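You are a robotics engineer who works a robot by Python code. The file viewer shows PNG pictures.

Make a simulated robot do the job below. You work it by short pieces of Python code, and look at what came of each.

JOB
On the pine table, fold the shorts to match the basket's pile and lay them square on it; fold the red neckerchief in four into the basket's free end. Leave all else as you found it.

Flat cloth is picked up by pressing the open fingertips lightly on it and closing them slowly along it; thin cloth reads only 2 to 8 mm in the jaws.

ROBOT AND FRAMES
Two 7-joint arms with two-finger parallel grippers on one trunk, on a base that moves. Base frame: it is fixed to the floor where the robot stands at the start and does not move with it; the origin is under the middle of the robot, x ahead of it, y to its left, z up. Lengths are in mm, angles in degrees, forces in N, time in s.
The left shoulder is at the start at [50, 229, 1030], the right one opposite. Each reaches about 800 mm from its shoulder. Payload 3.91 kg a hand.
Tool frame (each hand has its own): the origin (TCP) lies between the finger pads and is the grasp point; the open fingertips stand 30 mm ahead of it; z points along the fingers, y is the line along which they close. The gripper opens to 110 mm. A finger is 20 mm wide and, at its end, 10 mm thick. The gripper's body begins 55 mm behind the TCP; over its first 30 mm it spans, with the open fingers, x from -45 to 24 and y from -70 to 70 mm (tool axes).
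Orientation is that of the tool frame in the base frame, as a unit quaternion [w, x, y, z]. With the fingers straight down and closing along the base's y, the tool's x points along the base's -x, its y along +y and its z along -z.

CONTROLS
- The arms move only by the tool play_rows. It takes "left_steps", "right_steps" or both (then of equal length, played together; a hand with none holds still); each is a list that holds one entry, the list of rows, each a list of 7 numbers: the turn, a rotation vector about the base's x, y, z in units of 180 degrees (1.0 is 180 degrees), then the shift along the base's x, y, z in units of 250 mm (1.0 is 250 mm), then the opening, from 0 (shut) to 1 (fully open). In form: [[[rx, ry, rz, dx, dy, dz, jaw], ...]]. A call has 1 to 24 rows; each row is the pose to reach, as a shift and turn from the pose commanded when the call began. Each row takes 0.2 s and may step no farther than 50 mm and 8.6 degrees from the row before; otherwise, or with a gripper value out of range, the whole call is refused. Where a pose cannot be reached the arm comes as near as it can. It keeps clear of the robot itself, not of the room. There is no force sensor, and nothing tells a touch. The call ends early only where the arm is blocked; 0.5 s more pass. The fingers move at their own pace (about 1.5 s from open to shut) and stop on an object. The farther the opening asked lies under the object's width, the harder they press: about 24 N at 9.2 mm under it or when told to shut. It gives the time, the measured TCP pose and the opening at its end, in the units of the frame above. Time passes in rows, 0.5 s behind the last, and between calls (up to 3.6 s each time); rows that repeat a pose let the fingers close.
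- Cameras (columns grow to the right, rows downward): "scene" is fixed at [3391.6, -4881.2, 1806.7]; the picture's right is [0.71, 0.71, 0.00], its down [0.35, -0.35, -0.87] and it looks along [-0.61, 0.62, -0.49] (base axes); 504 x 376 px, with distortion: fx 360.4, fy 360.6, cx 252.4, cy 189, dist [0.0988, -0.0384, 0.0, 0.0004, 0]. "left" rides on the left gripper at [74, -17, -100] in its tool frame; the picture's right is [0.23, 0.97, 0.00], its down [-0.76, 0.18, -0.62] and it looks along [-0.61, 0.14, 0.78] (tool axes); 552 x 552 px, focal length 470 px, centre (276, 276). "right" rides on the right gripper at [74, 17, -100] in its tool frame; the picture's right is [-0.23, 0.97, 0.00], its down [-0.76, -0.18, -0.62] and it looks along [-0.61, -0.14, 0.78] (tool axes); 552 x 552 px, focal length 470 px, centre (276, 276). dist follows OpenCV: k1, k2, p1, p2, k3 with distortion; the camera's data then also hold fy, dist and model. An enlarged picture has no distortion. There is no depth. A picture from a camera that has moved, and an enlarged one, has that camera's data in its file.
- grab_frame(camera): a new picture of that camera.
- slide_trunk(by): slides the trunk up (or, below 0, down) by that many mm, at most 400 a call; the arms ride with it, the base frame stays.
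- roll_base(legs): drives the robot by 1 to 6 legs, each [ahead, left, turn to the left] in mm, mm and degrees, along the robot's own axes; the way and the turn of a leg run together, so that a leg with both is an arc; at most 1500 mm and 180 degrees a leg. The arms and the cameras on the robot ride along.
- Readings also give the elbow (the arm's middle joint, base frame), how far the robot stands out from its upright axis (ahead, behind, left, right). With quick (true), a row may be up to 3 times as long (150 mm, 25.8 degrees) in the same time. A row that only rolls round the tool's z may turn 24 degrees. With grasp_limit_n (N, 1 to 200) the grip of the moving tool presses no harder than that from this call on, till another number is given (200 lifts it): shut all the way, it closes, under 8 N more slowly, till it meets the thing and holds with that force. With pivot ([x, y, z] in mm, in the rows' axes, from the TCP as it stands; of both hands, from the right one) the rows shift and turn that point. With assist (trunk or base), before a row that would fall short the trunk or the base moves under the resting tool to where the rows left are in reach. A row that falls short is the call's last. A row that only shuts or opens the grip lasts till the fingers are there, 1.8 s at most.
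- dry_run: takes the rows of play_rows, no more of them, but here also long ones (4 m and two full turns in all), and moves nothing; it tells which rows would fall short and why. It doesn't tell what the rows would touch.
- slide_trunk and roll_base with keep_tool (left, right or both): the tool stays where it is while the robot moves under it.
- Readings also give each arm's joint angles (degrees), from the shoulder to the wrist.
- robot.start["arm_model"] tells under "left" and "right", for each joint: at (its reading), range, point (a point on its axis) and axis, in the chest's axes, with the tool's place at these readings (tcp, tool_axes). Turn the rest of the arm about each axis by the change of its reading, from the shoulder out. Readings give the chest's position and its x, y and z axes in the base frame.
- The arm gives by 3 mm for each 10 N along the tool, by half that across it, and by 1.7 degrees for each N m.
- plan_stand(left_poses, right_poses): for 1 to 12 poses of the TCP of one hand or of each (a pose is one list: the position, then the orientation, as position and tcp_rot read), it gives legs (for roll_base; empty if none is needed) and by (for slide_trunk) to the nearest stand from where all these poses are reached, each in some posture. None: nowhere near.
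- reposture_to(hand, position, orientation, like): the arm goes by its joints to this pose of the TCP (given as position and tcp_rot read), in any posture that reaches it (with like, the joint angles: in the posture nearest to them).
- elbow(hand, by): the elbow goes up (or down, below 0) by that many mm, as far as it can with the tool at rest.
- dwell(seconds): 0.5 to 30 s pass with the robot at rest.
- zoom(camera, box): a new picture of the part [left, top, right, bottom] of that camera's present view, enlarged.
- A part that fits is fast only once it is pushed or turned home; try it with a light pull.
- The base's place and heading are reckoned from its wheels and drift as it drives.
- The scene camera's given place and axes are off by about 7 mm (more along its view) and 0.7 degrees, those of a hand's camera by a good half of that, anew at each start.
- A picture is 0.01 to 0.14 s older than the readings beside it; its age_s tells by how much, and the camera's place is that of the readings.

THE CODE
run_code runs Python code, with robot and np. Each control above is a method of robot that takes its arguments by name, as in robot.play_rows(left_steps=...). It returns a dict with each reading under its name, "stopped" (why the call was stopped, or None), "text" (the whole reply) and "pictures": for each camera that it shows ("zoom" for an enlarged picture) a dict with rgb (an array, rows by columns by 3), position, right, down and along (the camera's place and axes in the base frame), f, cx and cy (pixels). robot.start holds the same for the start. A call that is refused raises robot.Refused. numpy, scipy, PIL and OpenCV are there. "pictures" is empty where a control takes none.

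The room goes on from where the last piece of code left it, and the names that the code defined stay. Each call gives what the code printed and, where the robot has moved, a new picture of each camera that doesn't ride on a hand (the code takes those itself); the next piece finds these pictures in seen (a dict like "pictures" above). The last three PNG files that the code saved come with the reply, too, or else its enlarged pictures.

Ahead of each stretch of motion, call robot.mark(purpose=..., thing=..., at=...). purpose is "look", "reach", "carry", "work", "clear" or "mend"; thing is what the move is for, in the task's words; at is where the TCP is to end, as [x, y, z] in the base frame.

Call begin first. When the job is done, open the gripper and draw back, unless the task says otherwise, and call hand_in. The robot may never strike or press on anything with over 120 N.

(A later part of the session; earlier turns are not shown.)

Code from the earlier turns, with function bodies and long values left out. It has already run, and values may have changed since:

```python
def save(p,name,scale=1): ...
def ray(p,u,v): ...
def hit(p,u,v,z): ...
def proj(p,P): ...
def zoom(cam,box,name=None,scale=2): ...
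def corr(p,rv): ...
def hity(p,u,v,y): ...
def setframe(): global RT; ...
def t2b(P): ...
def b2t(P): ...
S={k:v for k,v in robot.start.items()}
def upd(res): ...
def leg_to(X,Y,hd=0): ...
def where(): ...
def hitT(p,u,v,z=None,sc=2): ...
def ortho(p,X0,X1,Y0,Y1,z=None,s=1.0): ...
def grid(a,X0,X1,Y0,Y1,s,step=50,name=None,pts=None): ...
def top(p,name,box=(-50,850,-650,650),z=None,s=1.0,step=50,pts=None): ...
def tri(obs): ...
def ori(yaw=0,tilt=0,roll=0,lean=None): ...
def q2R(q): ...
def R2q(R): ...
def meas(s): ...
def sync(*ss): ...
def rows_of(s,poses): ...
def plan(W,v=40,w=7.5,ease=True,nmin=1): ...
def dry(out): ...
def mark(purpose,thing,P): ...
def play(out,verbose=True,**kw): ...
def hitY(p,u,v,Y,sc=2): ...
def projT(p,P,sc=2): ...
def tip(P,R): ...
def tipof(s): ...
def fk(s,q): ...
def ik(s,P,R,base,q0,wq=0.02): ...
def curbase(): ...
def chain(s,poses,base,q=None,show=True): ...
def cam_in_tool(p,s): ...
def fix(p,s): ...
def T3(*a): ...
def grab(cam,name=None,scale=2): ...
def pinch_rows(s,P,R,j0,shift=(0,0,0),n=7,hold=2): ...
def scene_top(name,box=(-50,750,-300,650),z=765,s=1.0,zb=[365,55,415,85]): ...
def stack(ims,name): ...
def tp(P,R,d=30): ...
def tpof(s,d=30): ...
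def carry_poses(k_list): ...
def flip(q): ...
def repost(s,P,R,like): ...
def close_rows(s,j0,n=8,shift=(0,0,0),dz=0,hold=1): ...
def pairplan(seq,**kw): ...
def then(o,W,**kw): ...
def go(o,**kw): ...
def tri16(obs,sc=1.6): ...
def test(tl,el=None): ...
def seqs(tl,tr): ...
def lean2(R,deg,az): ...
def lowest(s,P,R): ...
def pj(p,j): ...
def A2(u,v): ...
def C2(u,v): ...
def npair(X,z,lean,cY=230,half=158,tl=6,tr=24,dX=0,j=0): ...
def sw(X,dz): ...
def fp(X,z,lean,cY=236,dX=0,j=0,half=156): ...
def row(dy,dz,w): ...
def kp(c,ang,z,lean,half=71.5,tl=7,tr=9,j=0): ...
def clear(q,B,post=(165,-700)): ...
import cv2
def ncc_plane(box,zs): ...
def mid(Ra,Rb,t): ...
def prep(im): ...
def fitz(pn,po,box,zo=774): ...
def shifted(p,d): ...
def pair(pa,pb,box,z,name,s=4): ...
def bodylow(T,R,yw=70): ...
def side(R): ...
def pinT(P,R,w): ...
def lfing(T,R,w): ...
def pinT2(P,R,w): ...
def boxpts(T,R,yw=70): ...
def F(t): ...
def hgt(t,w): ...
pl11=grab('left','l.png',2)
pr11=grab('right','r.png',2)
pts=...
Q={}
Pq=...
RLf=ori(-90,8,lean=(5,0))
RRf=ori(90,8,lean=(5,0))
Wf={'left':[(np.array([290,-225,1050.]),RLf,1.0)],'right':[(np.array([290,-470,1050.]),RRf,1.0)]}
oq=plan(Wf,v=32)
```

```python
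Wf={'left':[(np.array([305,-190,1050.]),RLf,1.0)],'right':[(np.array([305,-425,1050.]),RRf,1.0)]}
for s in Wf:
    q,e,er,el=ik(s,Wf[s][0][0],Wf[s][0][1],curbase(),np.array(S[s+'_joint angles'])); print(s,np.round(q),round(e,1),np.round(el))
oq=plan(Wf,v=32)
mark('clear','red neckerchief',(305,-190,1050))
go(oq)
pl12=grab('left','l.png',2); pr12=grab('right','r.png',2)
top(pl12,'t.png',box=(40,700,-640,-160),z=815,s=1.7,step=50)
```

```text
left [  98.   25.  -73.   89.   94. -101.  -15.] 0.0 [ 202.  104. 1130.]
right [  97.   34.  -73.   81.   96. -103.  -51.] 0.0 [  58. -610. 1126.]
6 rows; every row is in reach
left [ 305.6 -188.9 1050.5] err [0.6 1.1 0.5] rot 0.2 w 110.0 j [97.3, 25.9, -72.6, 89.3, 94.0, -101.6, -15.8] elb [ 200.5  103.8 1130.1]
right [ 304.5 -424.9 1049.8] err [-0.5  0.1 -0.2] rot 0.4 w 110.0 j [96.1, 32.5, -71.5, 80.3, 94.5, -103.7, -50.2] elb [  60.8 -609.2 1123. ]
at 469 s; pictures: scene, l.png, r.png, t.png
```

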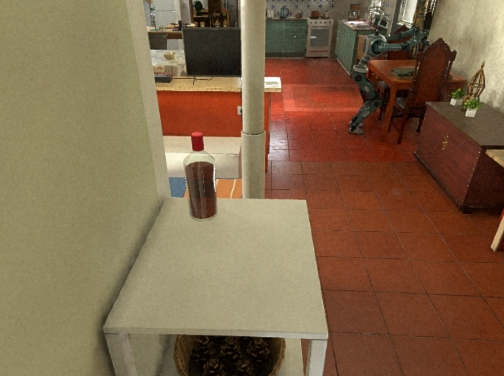

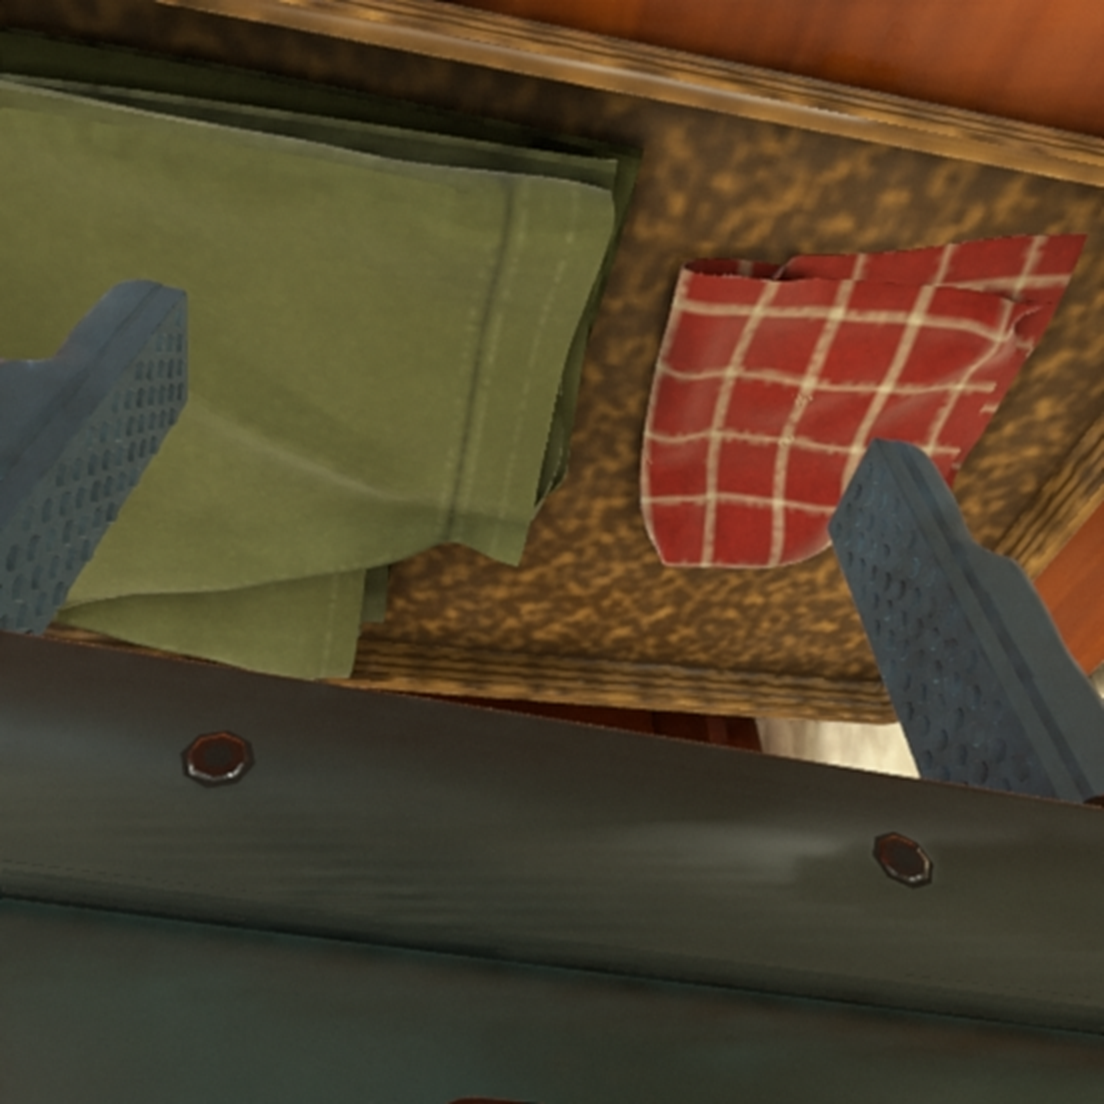

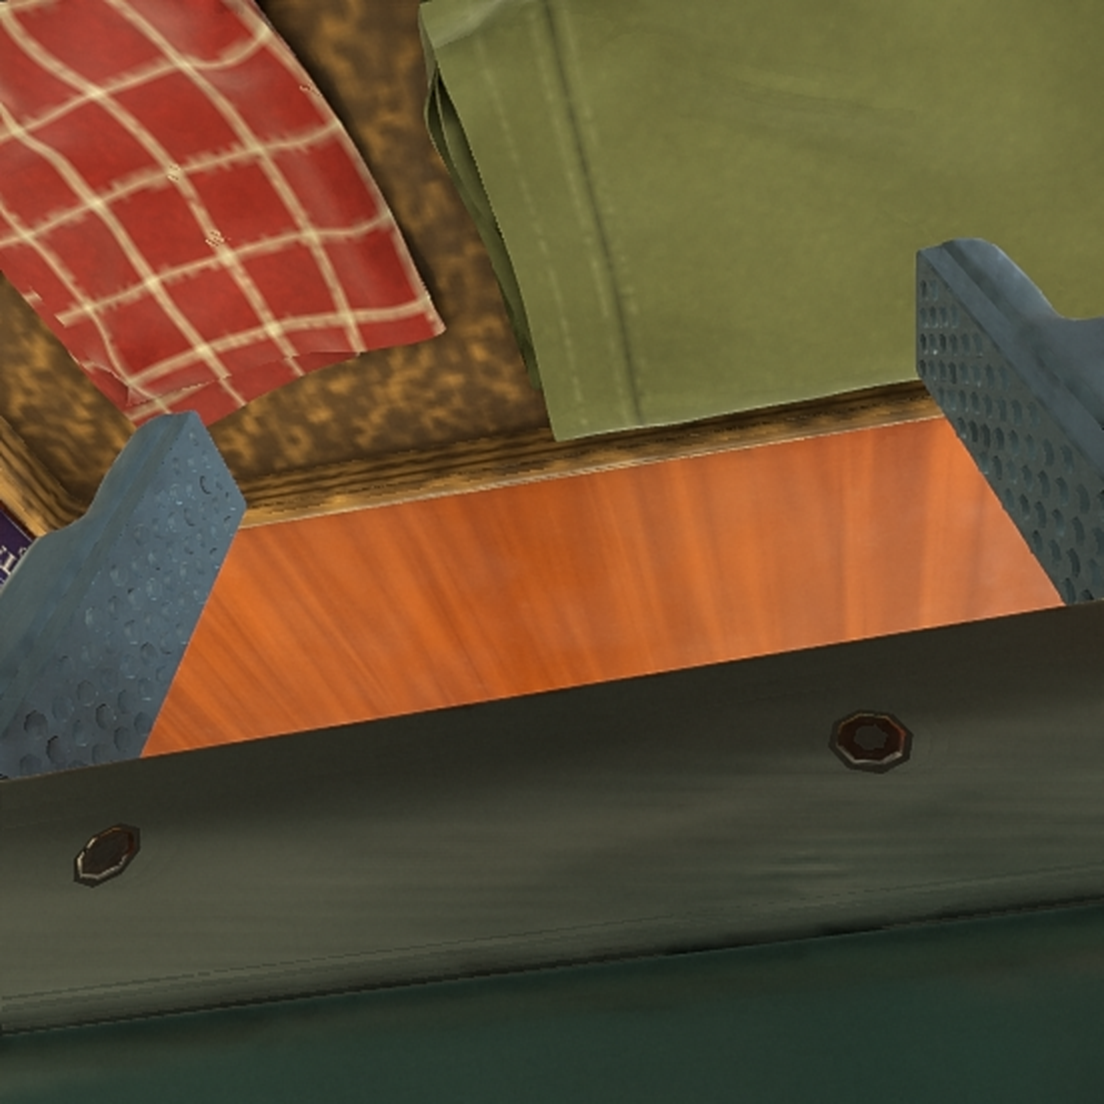

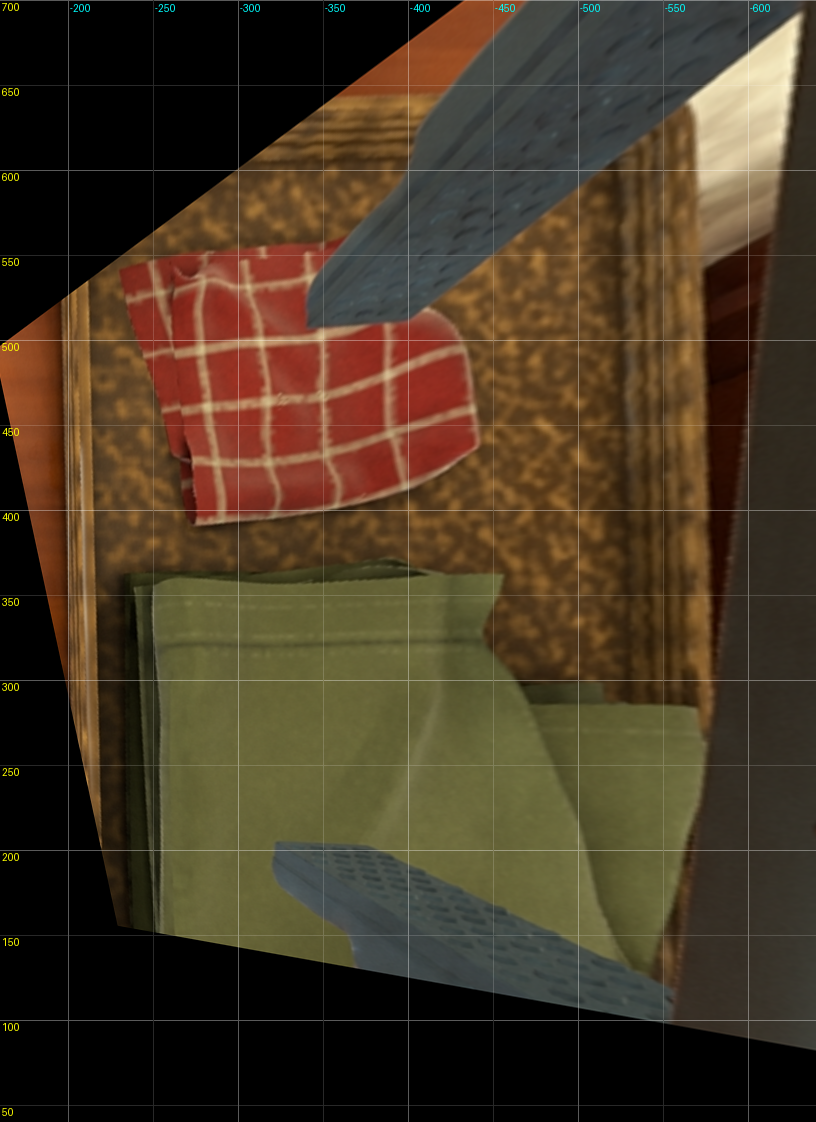

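Request:
hand_in()

```text
Handed in.
```

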